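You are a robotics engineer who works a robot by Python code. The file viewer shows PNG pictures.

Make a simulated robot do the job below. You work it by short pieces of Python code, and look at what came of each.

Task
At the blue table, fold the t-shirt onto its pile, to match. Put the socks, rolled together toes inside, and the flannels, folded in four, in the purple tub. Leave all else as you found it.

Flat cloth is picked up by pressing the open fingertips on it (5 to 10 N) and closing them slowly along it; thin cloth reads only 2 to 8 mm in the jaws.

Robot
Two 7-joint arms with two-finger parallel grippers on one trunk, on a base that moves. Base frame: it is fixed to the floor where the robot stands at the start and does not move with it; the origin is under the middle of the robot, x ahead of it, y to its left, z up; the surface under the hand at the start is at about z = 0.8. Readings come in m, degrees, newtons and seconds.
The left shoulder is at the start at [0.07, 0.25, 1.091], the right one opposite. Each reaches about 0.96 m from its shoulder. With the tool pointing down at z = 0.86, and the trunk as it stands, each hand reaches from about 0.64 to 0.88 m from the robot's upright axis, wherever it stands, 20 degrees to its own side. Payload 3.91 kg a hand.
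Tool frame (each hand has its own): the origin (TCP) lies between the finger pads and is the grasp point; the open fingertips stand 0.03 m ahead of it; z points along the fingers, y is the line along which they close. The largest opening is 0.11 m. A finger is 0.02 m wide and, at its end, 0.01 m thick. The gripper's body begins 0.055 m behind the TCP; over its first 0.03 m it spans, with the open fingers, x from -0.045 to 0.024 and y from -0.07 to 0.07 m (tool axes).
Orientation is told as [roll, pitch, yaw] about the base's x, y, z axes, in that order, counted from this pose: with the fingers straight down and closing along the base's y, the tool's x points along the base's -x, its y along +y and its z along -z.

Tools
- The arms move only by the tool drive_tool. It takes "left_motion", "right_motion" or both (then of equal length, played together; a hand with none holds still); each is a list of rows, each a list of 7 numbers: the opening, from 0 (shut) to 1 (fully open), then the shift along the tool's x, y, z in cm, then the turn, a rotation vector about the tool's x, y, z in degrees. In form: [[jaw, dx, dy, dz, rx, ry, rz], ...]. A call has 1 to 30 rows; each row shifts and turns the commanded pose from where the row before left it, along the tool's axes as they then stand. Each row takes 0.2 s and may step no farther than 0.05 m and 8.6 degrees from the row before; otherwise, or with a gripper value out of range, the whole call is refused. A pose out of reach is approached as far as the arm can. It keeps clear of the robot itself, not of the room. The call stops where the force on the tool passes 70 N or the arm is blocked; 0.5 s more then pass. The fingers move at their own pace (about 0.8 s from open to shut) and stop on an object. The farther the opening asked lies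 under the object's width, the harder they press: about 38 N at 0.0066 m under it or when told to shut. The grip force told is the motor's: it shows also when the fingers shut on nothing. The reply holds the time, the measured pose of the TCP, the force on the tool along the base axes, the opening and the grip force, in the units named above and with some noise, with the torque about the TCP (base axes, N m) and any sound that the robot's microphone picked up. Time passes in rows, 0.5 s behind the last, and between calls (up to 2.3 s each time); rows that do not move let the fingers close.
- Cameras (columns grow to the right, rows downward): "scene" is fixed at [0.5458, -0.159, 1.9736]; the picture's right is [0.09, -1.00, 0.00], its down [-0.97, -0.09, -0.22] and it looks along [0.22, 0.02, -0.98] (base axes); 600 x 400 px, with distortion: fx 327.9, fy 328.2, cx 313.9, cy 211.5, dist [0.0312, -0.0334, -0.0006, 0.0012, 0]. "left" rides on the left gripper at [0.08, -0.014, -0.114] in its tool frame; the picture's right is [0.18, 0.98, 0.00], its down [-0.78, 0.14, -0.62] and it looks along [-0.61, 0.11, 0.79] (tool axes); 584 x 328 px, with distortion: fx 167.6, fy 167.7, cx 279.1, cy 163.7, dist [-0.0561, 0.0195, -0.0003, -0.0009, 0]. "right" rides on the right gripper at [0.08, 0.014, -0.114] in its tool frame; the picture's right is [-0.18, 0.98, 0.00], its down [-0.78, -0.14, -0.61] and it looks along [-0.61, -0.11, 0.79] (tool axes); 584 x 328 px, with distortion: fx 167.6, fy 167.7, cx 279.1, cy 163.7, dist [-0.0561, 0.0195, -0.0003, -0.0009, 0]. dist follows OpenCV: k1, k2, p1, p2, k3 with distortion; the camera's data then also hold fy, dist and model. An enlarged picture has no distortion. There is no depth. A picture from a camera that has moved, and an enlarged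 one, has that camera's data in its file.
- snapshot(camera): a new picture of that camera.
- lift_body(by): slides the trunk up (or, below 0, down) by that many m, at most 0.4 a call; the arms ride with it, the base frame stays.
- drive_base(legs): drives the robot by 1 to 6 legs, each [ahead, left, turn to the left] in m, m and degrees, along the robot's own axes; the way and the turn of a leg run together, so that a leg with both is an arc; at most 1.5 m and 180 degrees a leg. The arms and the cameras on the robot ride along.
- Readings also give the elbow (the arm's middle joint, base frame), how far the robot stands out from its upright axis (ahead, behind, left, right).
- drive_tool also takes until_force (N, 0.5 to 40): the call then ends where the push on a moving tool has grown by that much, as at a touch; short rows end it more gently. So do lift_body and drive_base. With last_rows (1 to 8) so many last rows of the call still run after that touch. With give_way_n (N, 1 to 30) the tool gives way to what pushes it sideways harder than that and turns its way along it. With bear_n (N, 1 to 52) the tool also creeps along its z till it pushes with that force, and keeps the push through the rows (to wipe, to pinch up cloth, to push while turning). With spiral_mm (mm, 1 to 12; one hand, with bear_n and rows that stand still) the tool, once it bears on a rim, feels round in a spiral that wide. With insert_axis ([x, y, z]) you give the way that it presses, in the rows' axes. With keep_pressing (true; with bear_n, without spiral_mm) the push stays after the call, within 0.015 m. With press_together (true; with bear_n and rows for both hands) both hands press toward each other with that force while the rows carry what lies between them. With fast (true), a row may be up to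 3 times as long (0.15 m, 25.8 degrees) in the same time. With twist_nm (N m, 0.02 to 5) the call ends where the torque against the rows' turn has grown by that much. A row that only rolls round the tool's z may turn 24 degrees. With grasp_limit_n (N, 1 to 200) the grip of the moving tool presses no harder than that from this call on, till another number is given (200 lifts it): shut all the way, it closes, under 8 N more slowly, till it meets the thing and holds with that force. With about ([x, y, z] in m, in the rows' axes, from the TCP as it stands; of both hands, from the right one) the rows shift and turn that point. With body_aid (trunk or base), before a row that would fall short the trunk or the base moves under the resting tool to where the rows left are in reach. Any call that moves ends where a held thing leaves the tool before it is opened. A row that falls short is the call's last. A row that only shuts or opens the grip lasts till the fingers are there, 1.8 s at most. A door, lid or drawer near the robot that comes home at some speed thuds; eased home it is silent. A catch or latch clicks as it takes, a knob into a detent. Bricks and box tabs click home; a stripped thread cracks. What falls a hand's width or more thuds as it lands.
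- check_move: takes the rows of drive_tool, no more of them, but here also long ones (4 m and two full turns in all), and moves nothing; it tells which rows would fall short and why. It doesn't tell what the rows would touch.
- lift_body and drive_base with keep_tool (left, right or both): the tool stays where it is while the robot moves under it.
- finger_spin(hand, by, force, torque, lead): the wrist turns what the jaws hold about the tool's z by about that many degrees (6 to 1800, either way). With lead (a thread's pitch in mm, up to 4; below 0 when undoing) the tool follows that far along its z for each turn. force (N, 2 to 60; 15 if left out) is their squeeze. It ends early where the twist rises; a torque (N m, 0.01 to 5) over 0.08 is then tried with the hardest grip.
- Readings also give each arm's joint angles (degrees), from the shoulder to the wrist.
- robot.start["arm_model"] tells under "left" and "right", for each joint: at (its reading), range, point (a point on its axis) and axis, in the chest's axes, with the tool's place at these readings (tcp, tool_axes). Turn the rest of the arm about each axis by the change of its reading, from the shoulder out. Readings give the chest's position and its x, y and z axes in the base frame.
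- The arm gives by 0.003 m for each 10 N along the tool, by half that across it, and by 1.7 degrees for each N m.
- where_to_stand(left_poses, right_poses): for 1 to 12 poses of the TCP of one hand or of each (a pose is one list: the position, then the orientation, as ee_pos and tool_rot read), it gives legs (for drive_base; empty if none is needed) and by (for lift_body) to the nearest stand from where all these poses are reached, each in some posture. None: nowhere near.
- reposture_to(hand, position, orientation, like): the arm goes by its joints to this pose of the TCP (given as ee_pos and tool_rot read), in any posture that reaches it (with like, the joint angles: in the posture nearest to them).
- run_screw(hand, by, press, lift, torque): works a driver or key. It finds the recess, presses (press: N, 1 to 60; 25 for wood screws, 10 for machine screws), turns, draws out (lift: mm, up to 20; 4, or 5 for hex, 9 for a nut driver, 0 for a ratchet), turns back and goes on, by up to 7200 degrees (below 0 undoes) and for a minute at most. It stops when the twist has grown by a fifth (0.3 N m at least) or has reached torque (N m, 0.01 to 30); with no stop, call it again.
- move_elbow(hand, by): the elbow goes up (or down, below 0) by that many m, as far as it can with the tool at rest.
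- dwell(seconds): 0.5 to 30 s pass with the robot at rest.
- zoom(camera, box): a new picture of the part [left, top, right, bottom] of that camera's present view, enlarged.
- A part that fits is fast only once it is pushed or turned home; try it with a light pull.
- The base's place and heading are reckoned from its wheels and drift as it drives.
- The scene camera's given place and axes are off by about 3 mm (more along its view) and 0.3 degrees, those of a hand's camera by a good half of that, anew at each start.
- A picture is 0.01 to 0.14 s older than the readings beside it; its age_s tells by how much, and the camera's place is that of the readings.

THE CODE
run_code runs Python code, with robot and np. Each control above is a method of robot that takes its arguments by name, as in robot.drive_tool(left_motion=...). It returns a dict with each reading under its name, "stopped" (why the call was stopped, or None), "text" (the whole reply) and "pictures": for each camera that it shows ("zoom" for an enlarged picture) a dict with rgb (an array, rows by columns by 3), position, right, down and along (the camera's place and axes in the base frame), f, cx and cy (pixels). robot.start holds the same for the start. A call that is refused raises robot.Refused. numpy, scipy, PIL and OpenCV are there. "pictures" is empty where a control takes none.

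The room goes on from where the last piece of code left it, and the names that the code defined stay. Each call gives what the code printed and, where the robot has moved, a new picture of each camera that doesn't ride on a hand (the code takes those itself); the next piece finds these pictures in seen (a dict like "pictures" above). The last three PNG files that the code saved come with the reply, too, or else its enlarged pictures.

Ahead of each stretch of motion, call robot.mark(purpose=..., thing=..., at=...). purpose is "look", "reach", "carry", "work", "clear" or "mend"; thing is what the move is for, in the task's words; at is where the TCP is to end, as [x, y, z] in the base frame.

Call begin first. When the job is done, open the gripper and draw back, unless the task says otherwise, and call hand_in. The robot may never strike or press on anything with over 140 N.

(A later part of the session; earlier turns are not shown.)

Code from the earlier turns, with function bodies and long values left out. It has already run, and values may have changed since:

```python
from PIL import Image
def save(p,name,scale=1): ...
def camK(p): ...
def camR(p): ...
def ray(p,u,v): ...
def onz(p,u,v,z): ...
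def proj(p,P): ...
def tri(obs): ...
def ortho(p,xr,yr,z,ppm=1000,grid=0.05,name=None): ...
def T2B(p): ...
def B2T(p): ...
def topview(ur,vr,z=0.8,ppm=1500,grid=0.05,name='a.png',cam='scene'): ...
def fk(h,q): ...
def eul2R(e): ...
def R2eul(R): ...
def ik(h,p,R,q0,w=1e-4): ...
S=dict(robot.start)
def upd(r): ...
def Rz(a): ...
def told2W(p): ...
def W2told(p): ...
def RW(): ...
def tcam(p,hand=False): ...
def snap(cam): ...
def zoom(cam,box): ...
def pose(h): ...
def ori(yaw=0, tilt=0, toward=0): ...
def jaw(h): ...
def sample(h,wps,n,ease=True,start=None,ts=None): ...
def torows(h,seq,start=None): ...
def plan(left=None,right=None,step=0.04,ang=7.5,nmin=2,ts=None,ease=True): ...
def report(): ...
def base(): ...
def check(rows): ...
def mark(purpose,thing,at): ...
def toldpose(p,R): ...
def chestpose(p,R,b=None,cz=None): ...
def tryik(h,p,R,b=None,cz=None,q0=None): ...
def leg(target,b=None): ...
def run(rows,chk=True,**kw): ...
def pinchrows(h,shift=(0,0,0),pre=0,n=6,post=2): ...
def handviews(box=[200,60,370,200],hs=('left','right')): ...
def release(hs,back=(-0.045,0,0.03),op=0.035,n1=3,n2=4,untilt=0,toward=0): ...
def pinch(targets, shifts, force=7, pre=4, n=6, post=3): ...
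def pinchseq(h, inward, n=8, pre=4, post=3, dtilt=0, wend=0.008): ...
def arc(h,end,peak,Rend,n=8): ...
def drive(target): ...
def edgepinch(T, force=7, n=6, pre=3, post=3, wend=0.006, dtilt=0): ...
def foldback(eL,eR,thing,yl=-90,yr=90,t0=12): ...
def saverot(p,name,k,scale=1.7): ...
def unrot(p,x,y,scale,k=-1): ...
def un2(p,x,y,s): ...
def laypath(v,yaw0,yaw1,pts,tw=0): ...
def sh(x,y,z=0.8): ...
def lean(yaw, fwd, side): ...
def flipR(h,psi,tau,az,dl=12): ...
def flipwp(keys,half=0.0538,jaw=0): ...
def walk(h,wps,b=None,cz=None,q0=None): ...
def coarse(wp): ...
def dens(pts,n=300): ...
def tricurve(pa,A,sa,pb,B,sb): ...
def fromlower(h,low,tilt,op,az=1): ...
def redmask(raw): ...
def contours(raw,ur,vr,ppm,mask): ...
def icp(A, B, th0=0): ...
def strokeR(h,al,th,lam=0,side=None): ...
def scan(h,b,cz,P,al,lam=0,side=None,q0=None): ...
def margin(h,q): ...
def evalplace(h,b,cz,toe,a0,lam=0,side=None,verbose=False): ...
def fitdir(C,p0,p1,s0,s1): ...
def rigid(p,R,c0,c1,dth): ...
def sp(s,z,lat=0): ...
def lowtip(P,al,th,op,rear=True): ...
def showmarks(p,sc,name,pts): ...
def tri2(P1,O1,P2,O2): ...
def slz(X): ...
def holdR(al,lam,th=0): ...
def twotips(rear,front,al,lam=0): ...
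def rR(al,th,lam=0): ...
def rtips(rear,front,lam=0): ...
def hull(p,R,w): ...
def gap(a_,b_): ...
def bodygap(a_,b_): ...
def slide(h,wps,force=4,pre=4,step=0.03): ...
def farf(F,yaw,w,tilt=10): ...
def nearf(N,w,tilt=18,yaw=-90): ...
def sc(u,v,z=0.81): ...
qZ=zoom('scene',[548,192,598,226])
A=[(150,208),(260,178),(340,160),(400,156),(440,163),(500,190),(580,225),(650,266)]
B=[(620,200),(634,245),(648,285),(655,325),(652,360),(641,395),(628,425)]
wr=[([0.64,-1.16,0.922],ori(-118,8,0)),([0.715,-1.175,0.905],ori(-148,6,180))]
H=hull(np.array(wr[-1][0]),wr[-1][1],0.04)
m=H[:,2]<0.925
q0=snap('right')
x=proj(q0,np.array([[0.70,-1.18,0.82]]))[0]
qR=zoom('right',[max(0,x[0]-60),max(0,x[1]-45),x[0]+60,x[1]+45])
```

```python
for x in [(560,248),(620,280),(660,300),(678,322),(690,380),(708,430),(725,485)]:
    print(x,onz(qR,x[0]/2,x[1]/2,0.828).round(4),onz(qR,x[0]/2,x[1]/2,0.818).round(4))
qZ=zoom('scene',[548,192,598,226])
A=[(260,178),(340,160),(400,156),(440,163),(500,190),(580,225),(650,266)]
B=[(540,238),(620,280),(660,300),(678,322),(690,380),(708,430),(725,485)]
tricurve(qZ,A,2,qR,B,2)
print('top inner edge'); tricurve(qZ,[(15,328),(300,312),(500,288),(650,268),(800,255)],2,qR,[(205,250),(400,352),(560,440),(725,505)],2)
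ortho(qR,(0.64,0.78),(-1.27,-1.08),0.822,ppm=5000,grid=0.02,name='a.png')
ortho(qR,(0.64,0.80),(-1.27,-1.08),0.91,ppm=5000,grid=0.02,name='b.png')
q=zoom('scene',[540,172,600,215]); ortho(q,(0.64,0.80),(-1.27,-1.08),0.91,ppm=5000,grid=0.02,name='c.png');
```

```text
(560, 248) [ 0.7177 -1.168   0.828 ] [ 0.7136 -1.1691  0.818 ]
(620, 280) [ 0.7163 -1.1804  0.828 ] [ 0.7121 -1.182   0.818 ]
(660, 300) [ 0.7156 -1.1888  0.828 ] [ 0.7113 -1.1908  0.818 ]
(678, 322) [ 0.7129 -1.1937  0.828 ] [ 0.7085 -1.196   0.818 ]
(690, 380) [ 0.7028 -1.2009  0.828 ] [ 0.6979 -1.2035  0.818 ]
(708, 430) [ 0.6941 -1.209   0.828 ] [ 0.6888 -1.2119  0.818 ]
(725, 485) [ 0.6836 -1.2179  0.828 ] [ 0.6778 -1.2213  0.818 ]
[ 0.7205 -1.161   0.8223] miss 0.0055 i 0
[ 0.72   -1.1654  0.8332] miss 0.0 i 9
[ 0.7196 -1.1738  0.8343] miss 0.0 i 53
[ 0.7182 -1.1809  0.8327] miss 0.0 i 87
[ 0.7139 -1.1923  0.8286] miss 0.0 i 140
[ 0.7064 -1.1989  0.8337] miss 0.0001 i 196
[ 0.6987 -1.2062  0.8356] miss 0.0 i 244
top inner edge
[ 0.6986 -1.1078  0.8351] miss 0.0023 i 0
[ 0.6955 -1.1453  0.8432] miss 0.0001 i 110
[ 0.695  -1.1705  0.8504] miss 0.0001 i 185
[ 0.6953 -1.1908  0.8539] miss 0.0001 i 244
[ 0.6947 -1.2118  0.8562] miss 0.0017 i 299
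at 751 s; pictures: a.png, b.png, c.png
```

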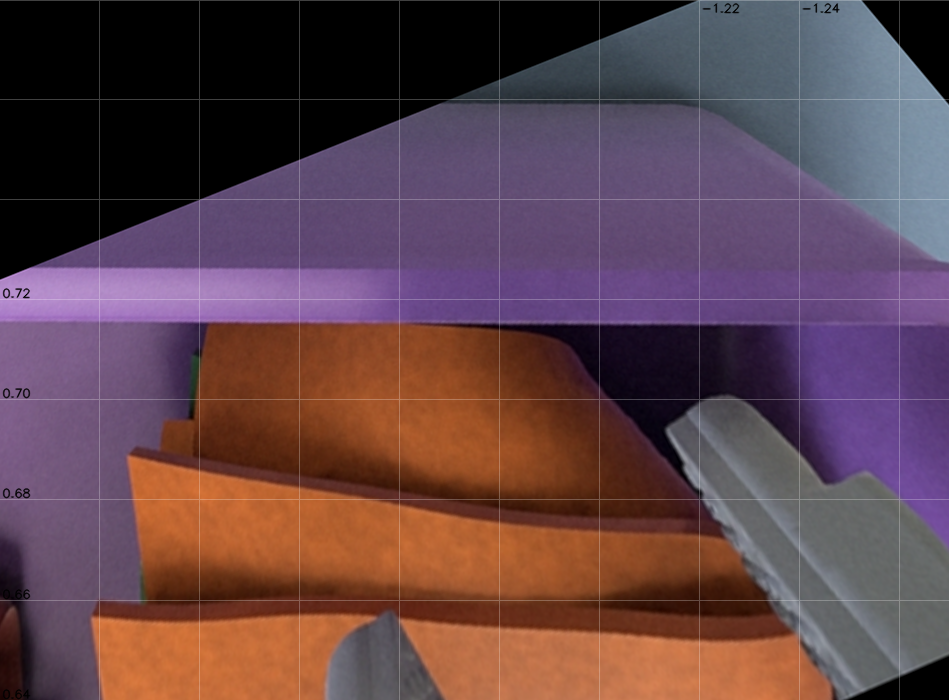

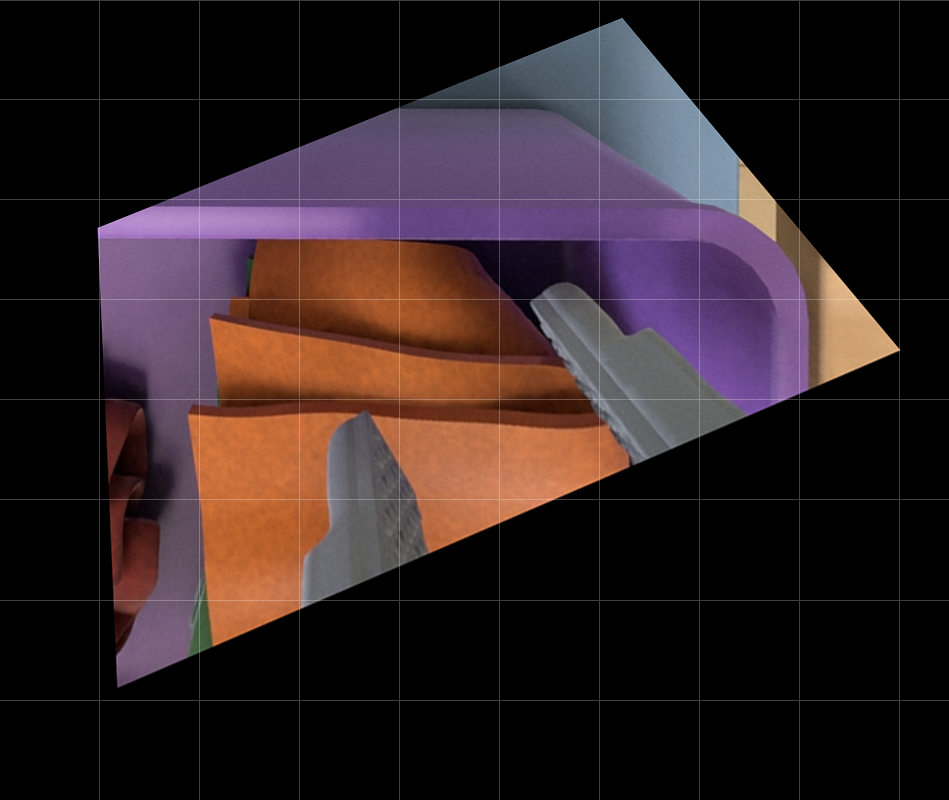

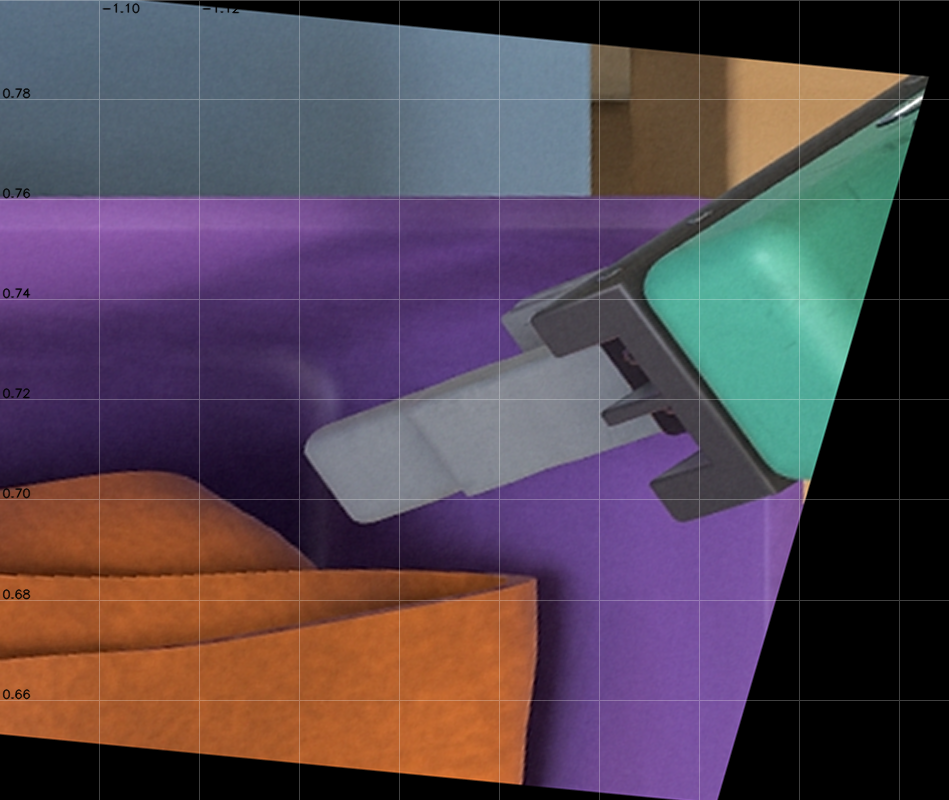

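```python
RX=ori(-170,10,-80)
wr=[([0.714,-1.182,0.875],ori(-165,9,-85),0.046/0.11),([0.7135,-1.184,0.848],RX)]
walk('right',wr+[([0.7135,-1.184,0.8185],RX),([0.713,-1.192,0.85],RX)])
H=hull(np.array([0.7135,-1.184,0.8185]),RX,0.046)
out=(H[:,0]>0.749)|(H[:,1]<-1.231); print('lowest point over the rim',H[out,2].min().round(4))
mark('mend','orange flannel',(0.7135,-1.184,0.8185))
run(plan(right=wr,step=0.02,ang=7))
report()
q0=snap('right'); save(q0,'a.png',2)
qR=zoom('right',[220,70,350,180]); save(qR,'b.png',2)
q=zoom('scene',[535,175,600,225]); save(q,'c.png',2)
```

```text
right [ 0.714 -1.182  0.875] err 0.0 q [71, 64, -77, 64, 75, -83, 166] el [ 0.34 -1.13  1.14] wr [ 0.71 -1.15  1.09] camz 1.015
right [ 0.714 -1.184  0.848] err 0.0 q [57, 61, -58, 64, 65, -85, 170] el [ 0.33 -1.12  1.09] wr [ 0.7  -1.15  1.06] camz 0.99
right [ 0.714 -1.184  0.818] err 0.0 q [55, 60, -58, 62, 65, -82, 170] el [ 0.34 -1.12  1.08] wr [ 0.7  -1.15  1.04] camz 0.96
right [ 0.713 -1.192  0.85 ] err 0.0 q [58, 61, -57, 63, 65, -85, 169] el [ 0.33 -1.12  1.09] wr [ 0.7  -1.15  1.07] camz 0.992
lowest point over the rim 0.9129
left tip [ 0.4106 -0.0209  1.0198] eul [ -0.1  -0.1 -76.2] w 0.1096 F [0.6, 0.2, -0.4] elb [0.06 0.11 1.25] q [65, 107, -62, 129, 98, -88, -53]
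right tip [ 0.7139 -1.1848  0.8472] eul [  10.1    0.4 -169.6] w 0.0455 F [0.2, 0.4, -0.1] elb [ 0.34 -1.13  1.13] q [68, 64, -76, 65, 74, -78, 172]
t 752.3 base [ 0.085 -0.531  0.25 ] chest z 1.1942 stopped None
at 752 s; pictures: scene, a.png, b.png, c.png
```

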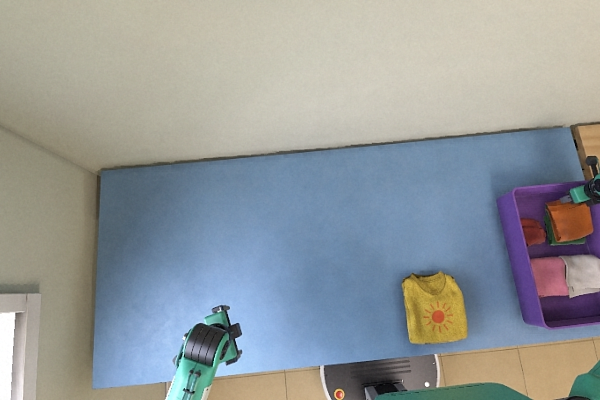

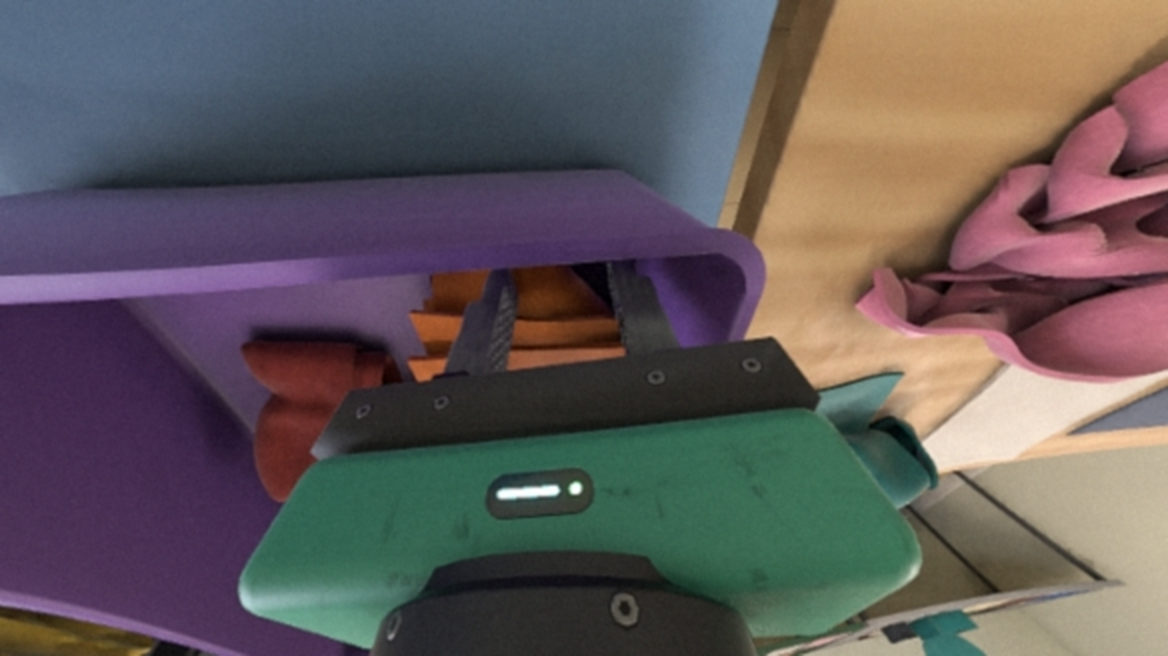

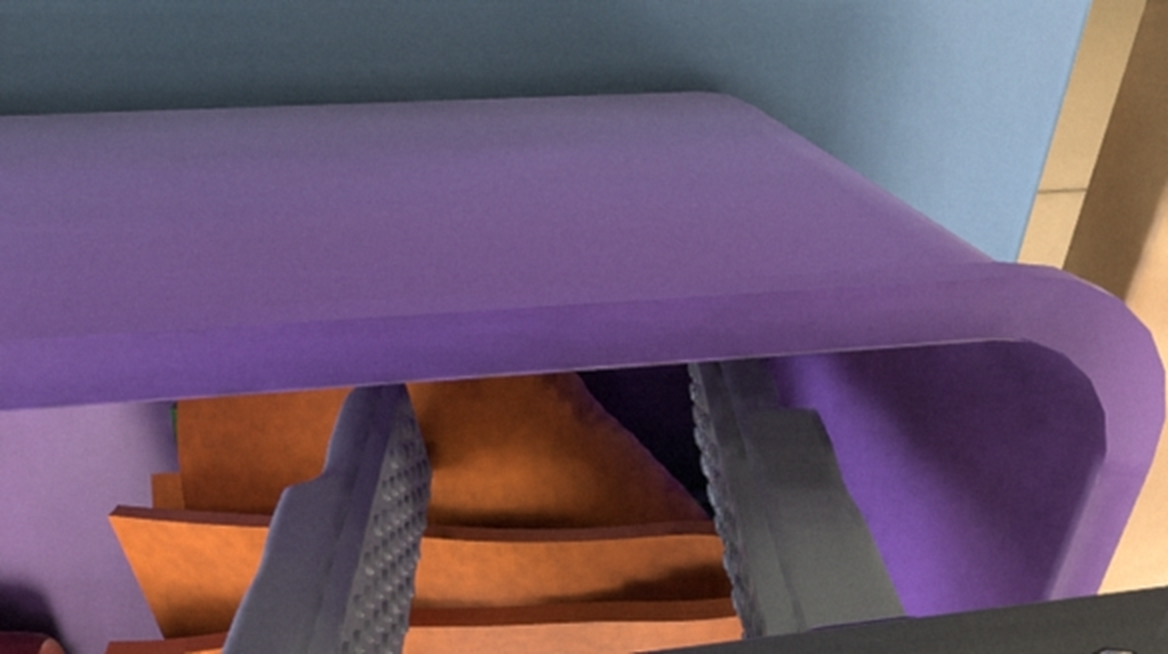

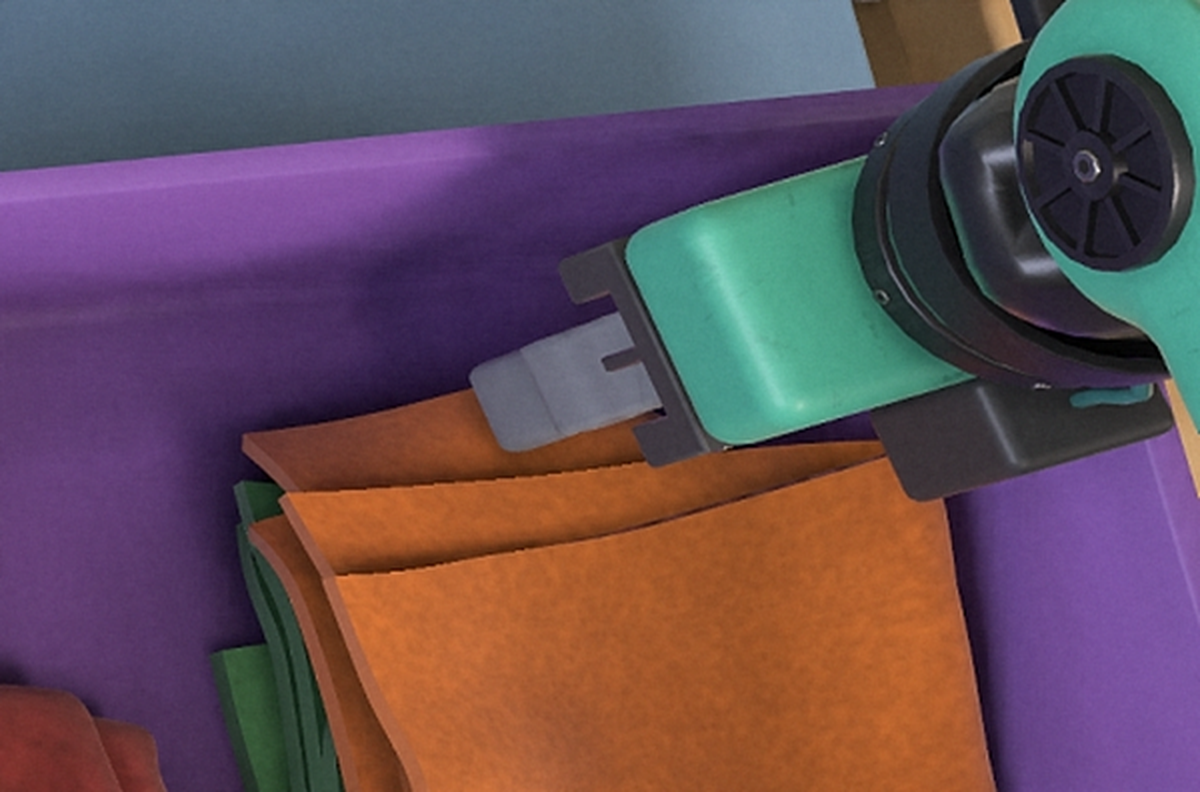

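```python
RX=ori(-167,10,-78)
run(plan(right=[([0.7135,-1.1845,0.819],RX)],step=0.009),until_force=2.5)
report()
q=zoom('scene',[535,175,600,225]); save(q,'a.png',1.5)
if not S['stopped']:
    run({'right':pinchrows('right',(0,0,0),pre=0,n=6,post=2)},chk=False)
    report()
    q=zoom('scene',[535,175,600,225]); save(q,'c.png',1.5)
    qR=zoom('right',[220,70,350,180]); save(qR,'b.png',1.5)
```

```text
left tip [ 0.4105 -0.0207  1.0197] eul [ -0.1  -0.1 -76.2] w 0.1096 F [0.5, 0.1, -0.3] elb [0.06 0.11 1.25] q [65, 107, -62, 129, 98, -88, -53]
right tip [ 0.7127 -1.1836  0.8197] eul [  10.2   -0.2 -167.3] w 0.0455 F [-0.1, 0.2, 0.5] elb [ 0.34 -1.13  1.12] q [67, 63, -79, 64, 75, -75, 170]
t 753.9 base [ 0.085 -0.531  0.25 ] chest z 1.1944 stopped None
left tip [ 0.4105 -0.0207  1.0197] eul [ -0.1  -0.1 -76.2] w 0.1096 F [0.7, -0.1, -0.1] elb [0.06 0.11 1.25] q [65, 107, -62, 129, 98, -88, -53]
right tip [ 0.7132 -1.1842  0.8197] eul [  10.    -0.5 -166.8] w 0.0067 F [-0.1, 0.4, 0.2] elb [ 0.34 -1.13  1.12] q [67, 63, -79, 63, 75, -76, 169]
t 761.3 base [ 0.085 -0.531  0.25 ] chest z 1.1944 stopped None
at 761 s; pictures: scene, a.png, c.png, b.png
```

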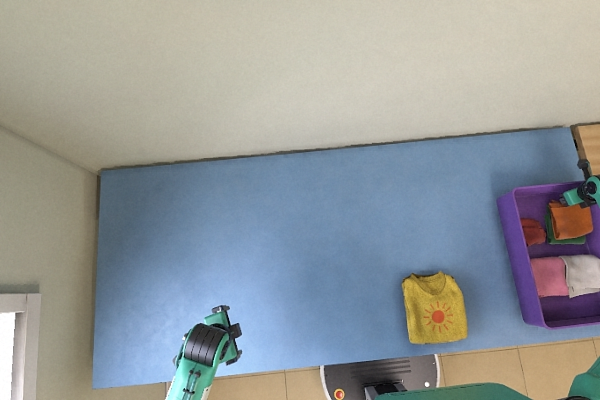

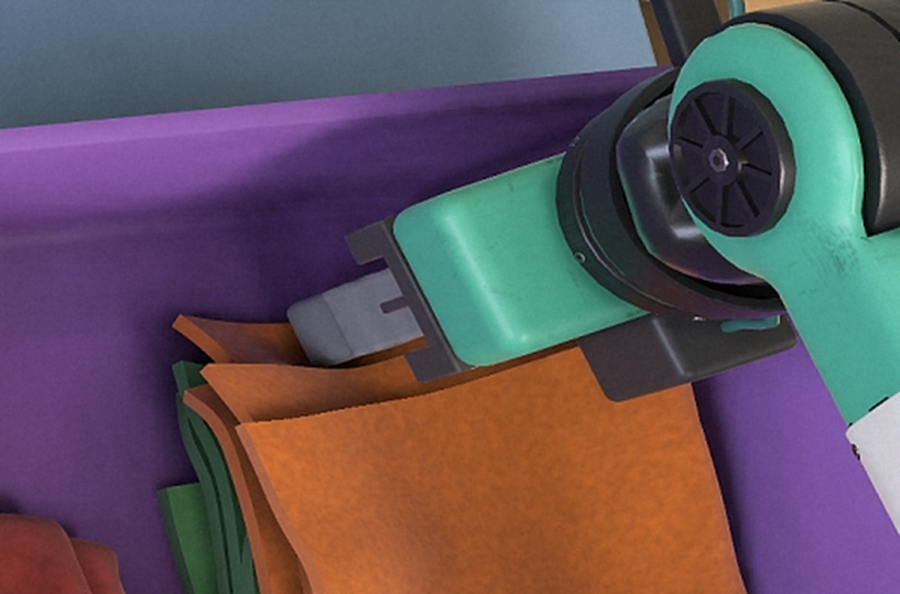

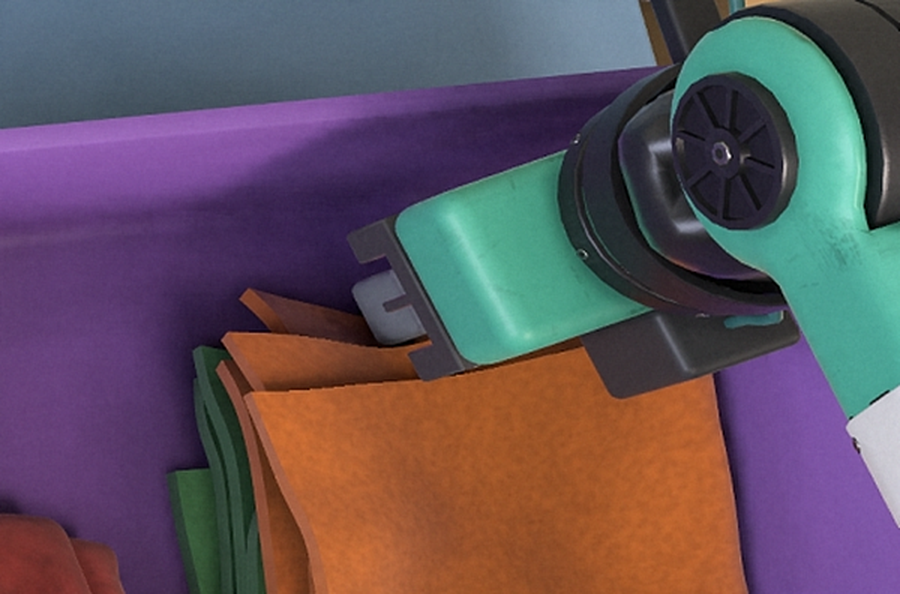

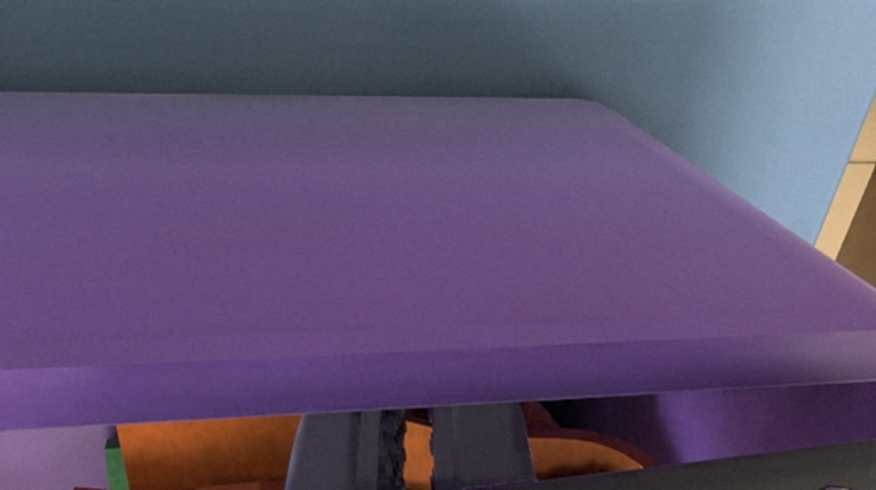

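```python
run(plan(right=[([0.711,-1.181,0.851],RX)],step=0.008))
report()
q=zoom('scene',[535,175,600,225]); save(q,'c.png',2)
qR=zoom('right',[220,70,350,180]); save(qR,'b.png',2)
```

```text
left tip [ 0.4104 -0.0208  1.0198] eul [ -0.1  -0.1 -76.2] w 0.1096 F [0.8, 0.0, -0.1] elb [0.06 0.11 1.25] q [65, 107, -62, 129, 98, -88, -53]
right tip [ 0.7106 -1.1804  0.851 ] eul [ 1.020e+01 -1.000e-01 -1.672e+02] w 0.0043 F [-0.3, 0.2, -0.2] elb [ 0.33 -1.13  1.13] q [69, 65, -77, 67, 74, -79, 171]
t 763.0 base [ 0.085 -0.531  0.25 ] chest z 1.1944 stopped None
at 763 s; pictures: scene, c.png, b.png
```

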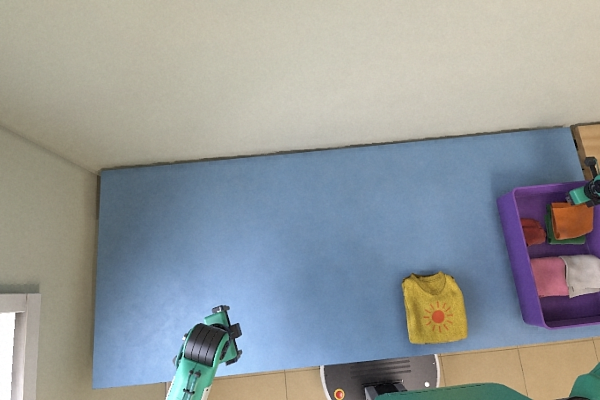

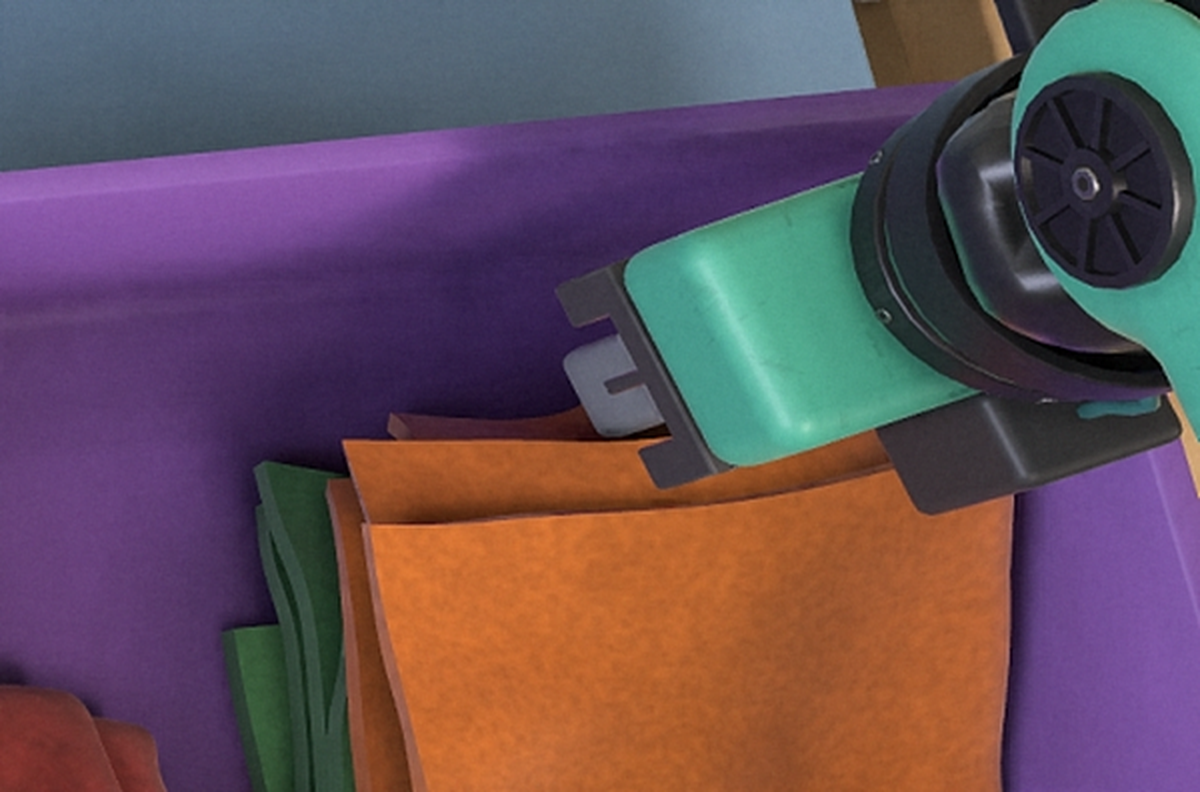

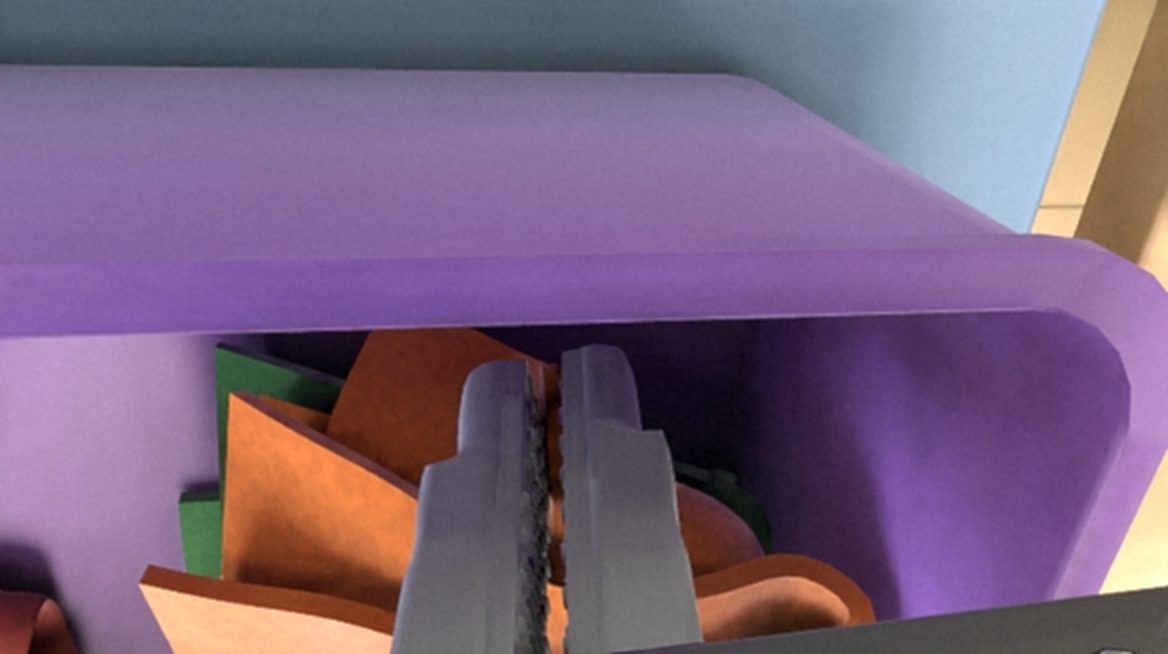

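```python
run(plan(right=[([0.702,-1.174,0.88],ori(-165,10,-75))],step=0.008))
report()
q=zoom('scene',[535,175,600,245]); save(q,'c.png',2)
qR=zoom('right',[220,70,350,180]); save(qR,'b.png',2)
```

```text
left tip [ 0.4104 -0.0208  1.0197] eul [ -0.1  -0.1 -76.2] w 0.1096 F [0.5, 0.0, -0.2] elb [0.06 0.11 1.25] q [65, 107, -62, 129, 98, -88, -53]
right tip [ 0.702  -1.1744  0.8798] eul [ 1.000e+01 -1.000e-01 -1.652e+02] w 0.0043 F [-0.1, 0.1, -0.8] elb [ 0.32 -1.14  1.14] q [70, 68, -76, 71, 74, -82, 170]
t 764.3 base [ 0.085 -0.531  0.25 ] chest z 1.1944 stopped None
at 765 s; pictures: scene, c.png, b.png
```

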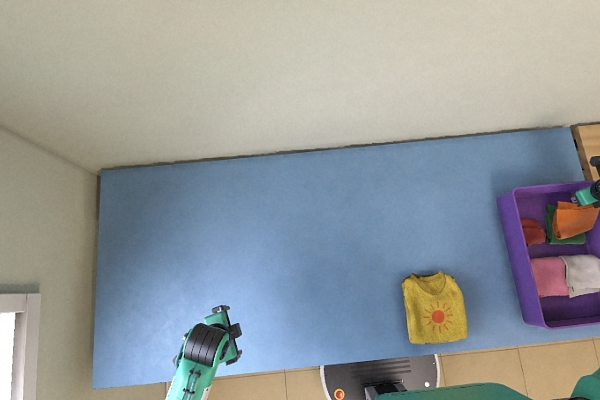

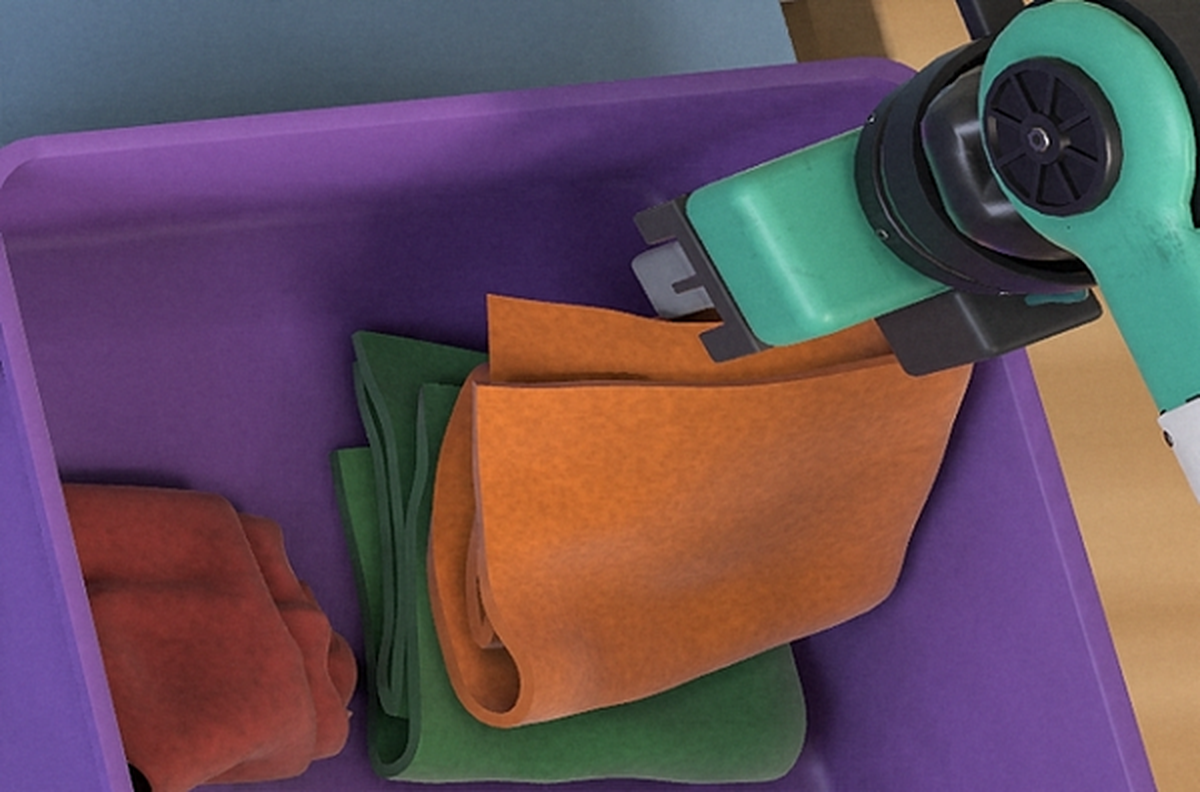

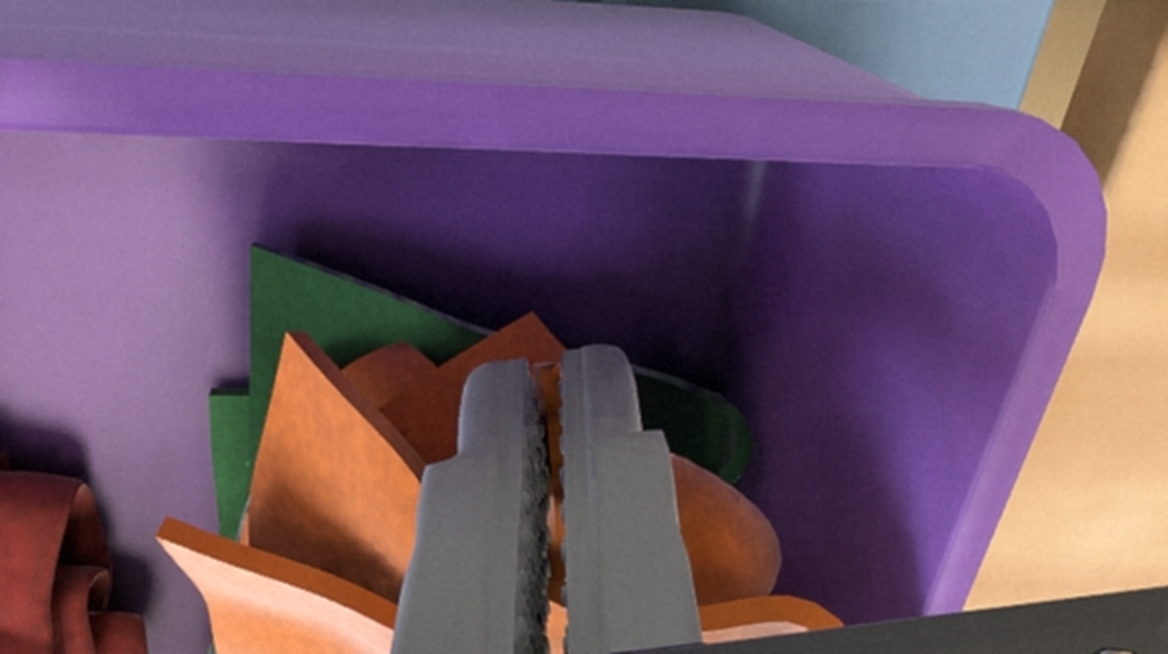

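```python
P=pose('right')[0]
for lab,x in [('inner corner',(533,315)),('outer corner',(405,345)),('roll1',(675,457)),('roll2',(740,500)),('roll3',(780,560)),('green corner',(253,245)),('green edge',(490,330)),('green edge2',(640,370)),('green fold corner',(750,440))]:
    print(lab,[ (onz(qR,x[0]/2,x[1]/2,z).round(3).tolist(), round(float(np.linalg.norm(onz(qR,x[0]/2,x[1]/2,z)-P)),3)) for z in(0.815,0.825,0.835,0.85)])
qq=zoom('right',[245,105,325,180]); im=np.asarray(qq['rgb']).astype(float); im=255*(im/255)**0.6
Image.fromarray(im.astype(np.uint8)).resize((1168,656),Image.LANCZOS).save('a.png')
save(snap('right'),'b.png',2)
```

```text
inner corner [([0.694, -1.183, 0.815], 0.066), ([0.698, -1.181, 0.825], 0.055), ([0.702, -1.179, 0.835], 0.045), ([0.708, -1.177, 0.85], 0.03)]
outer corner [([0.687, -1.154, 0.815], 0.069), ([0.691, -1.154, 0.825], 0.059), ([0.695, -1.153, 0.835], 0.05), ([0.702, -1.153, 0.85], 0.037)]
roll1 [([0.656, -1.223, 0.815], 0.093), ([0.662, -1.219, 0.825], 0.081), ([0.668, -1.215, 0.835], 0.069), ([0.677, -1.209, 0.85], 0.052)]
roll2 [([0.642, -1.243, 0.815], 0.111), ([0.649, -1.238, 0.825], 0.099), ([0.655, -1.233, 0.835], 0.087), ([0.665, -1.226, 0.85], 0.07)]
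roll3 [([0.622, -1.259, 0.815], 0.133), ([0.629, -1.253, 0.825], 0.121), ([0.637, -1.248, 0.835], 0.108), ([0.648, -1.24, 0.85], 0.09)]
green corner [([0.709, -1.124, 0.815], 0.083), ([0.712, -1.125, 0.825], 0.075), ([0.715, -1.126, 0.835], 0.068), ([0.72, -1.127, 0.85], 0.059)]
green edge [([0.69, -1.174, 0.815], 0.066), ([0.694, -1.172, 0.825], 0.055), ([0.699, -1.171, 0.835], 0.045), ([0.705, -1.169, 0.85], 0.03)]
green edge2 [([0.68, -1.21, 0.815], 0.077), ([0.685, -1.207, 0.825], 0.066), ([0.69, -1.204, 0.835], 0.055), ([0.697, -1.199, 0.85], 0.039)]
green fold corner [([0.661, -1.242, 0.815], 0.102), ([0.666, -1.237, 0.825], 0.091), ([0.672, -1.232, 0.835], 0.079), ([0.68, -1.225, 0.85], 0.063)]
at 765 s; pictures: a.png, b.png
```

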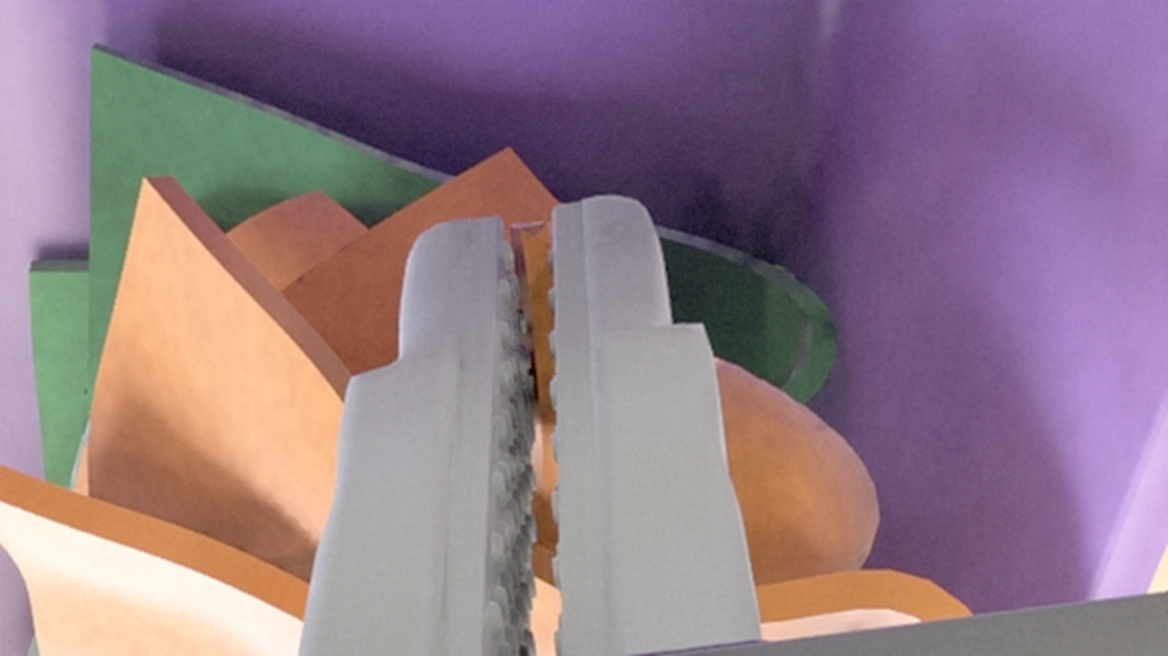

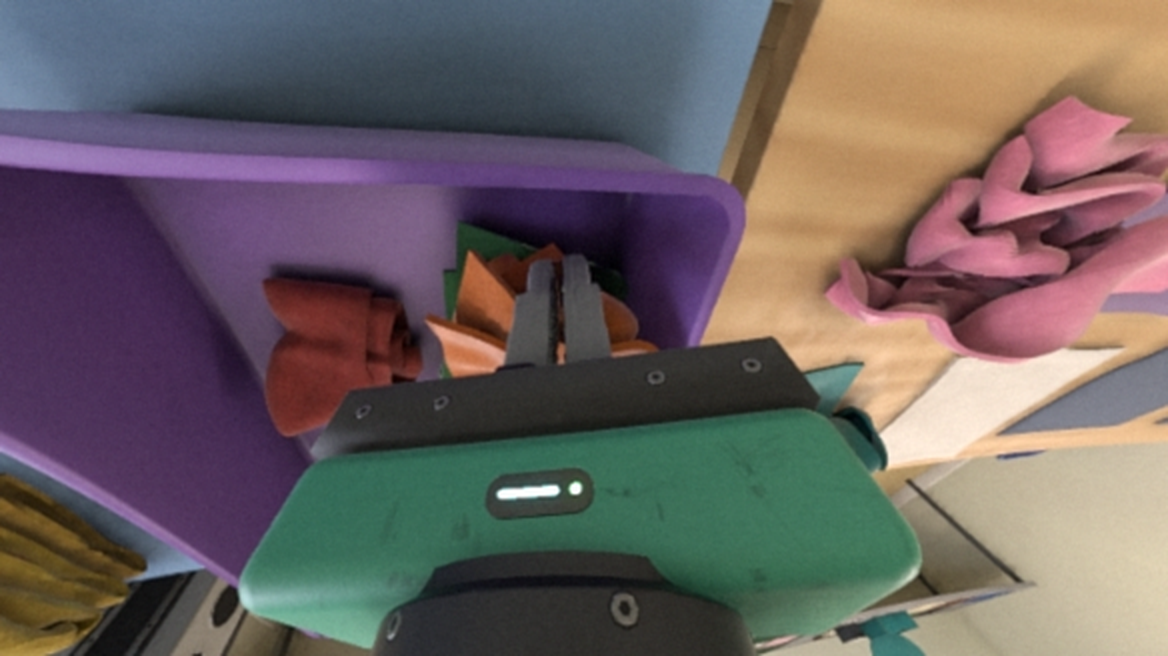

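```python
for yaw in(-165,-155,-150):
    print(yaw)
    walk('right',[([0.70,-1.178,0.888],ori(yaw,25,-85)),([0.70,-1.18,0.888],ori(yaw,42,-85)),([0.71,-1.165,0.855],ori(yaw,35,-85)),([0.715,-1.18,0.855],ori(yaw,-12,-85))])
```

```text
-165
right [ 0.7   -1.178  0.888] err 0.0 q [46, 59, -39, 78, 42, -96, 170] el [ 0.32 -1.12  1.06] wr [ 0.69 -1.09  1.09] camz 1.013
right [ 0.7   -1.18   0.888] err 0.0 q [38, 53, -31, 83, 18, -101, 170] el [ 0.32 -1.09  1.01] wr [ 0.68 -1.03  1.05] camz 0.986
right [ 0.71  -1.165  0.855] err 0.0 q [38, 50, -30, 78, 22, -98, 169] el [ 0.33 -1.08  1.  ] wr [ 0.7  -1.04  1.04] camz 0.965
right [ 0.715 -1.18   0.855] err 0.0 q [51, 46, -12, 44, 49, -104, 143] el [ 0.38 -1.06  1.03] wr [ 0.71 -1.23  1.07] camz 0.999
-155
right [ 0.7   -1.178  0.888] err 0.0 q [72, 66, -81, 78, 60, -85, 169] el [ 0.33 -1.14  1.14] wr [ 0.69 -1.09  1.09] camz 1.007
right [ 0.7   -1.18   0.888] err 0.0 q [50, 61, -54, 83, 31, -96, 170] el [ 0.32 -1.12  1.07] wr [ 0.68 -1.03  1.05] camz 0.977
right [ 0.71  -1.165  0.855] err 0.0 q [49, 58, -53, 78, 36, -93, 169] el [ 0.33 -1.11  1.06] wr [ 0.7  -1.04  1.04] camz 0.957
right [ 0.715 -1.18   0.855] err 0.0 q [55, 52, -33, 44, 67, -98, 137] el [ 0.37 -1.09  1.06] wr [ 0.71 -1.23  1.07] camz 1.002
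-150
right [ 0.7   -1.178  0.888] err 0.0 q [72, 66, -81, 78, 60, -85, 164] el [ 0.33 -1.14  1.14] wr [ 0.69 -1.09  1.09] camz 1.004
right [ 0.7   -1.18   0.888] err 0.0 q [61, 63, -70, 83, 38, -93, 170] el [ 0.33 -1.13  1.11] wr [ 0.68 -1.03  1.05] camz 0.972
right [ 0.71  -1.165  0.855] err 0.0 q [59, 61, -69, 78, 43, -89, 169] el [ 0.34 -1.12  1.09] wr [ 0.7  -1.04  1.04] camz 0.954
right [ 0.715 -1.18   0.855] err 0.0 q [59, 56, -48, 44, 78, -93, 133] el [ 0.37 -1.1   1.09] wr [ 0.71 -1.23  1.07] camz 1.003
at 765 s; pictures: none, as the robot has not moved
```

```python
run(plan(right=[([0.702,-1.18,0.89],ori(-150,40,-75))],step=0.01,ang=6))
report()
q=zoom('scene',[535,175,600,245]); save(q,'c.png',2)
qR=zoom('right',[220,70,350,180]); save(qR,'b.png',2)
```

```text
left tip [ 0.4106 -0.0207  1.0197] eul [ -0.1  -0.1 -76.2] w 0.1096 F [0.8, -0.2, -0.6] elb [0.06 0.11 1.25] q [65, 107, -62, 129, 98, -88, -53]
right tip [ 0.7021 -1.1792  0.8891] eul [  39.    -9.5 -153. ] w 0.0041 F [0.7, -0.2, 0.2] elb [ 0.31 -1.14  1.11] q [59, 68, -69, 87, 39, -86, 173]
t 766.4 base [ 0.085 -0.531  0.25 ] chest z 1.1944 stopped None
at 767 s; pictures: scene, c.png, b.png
```

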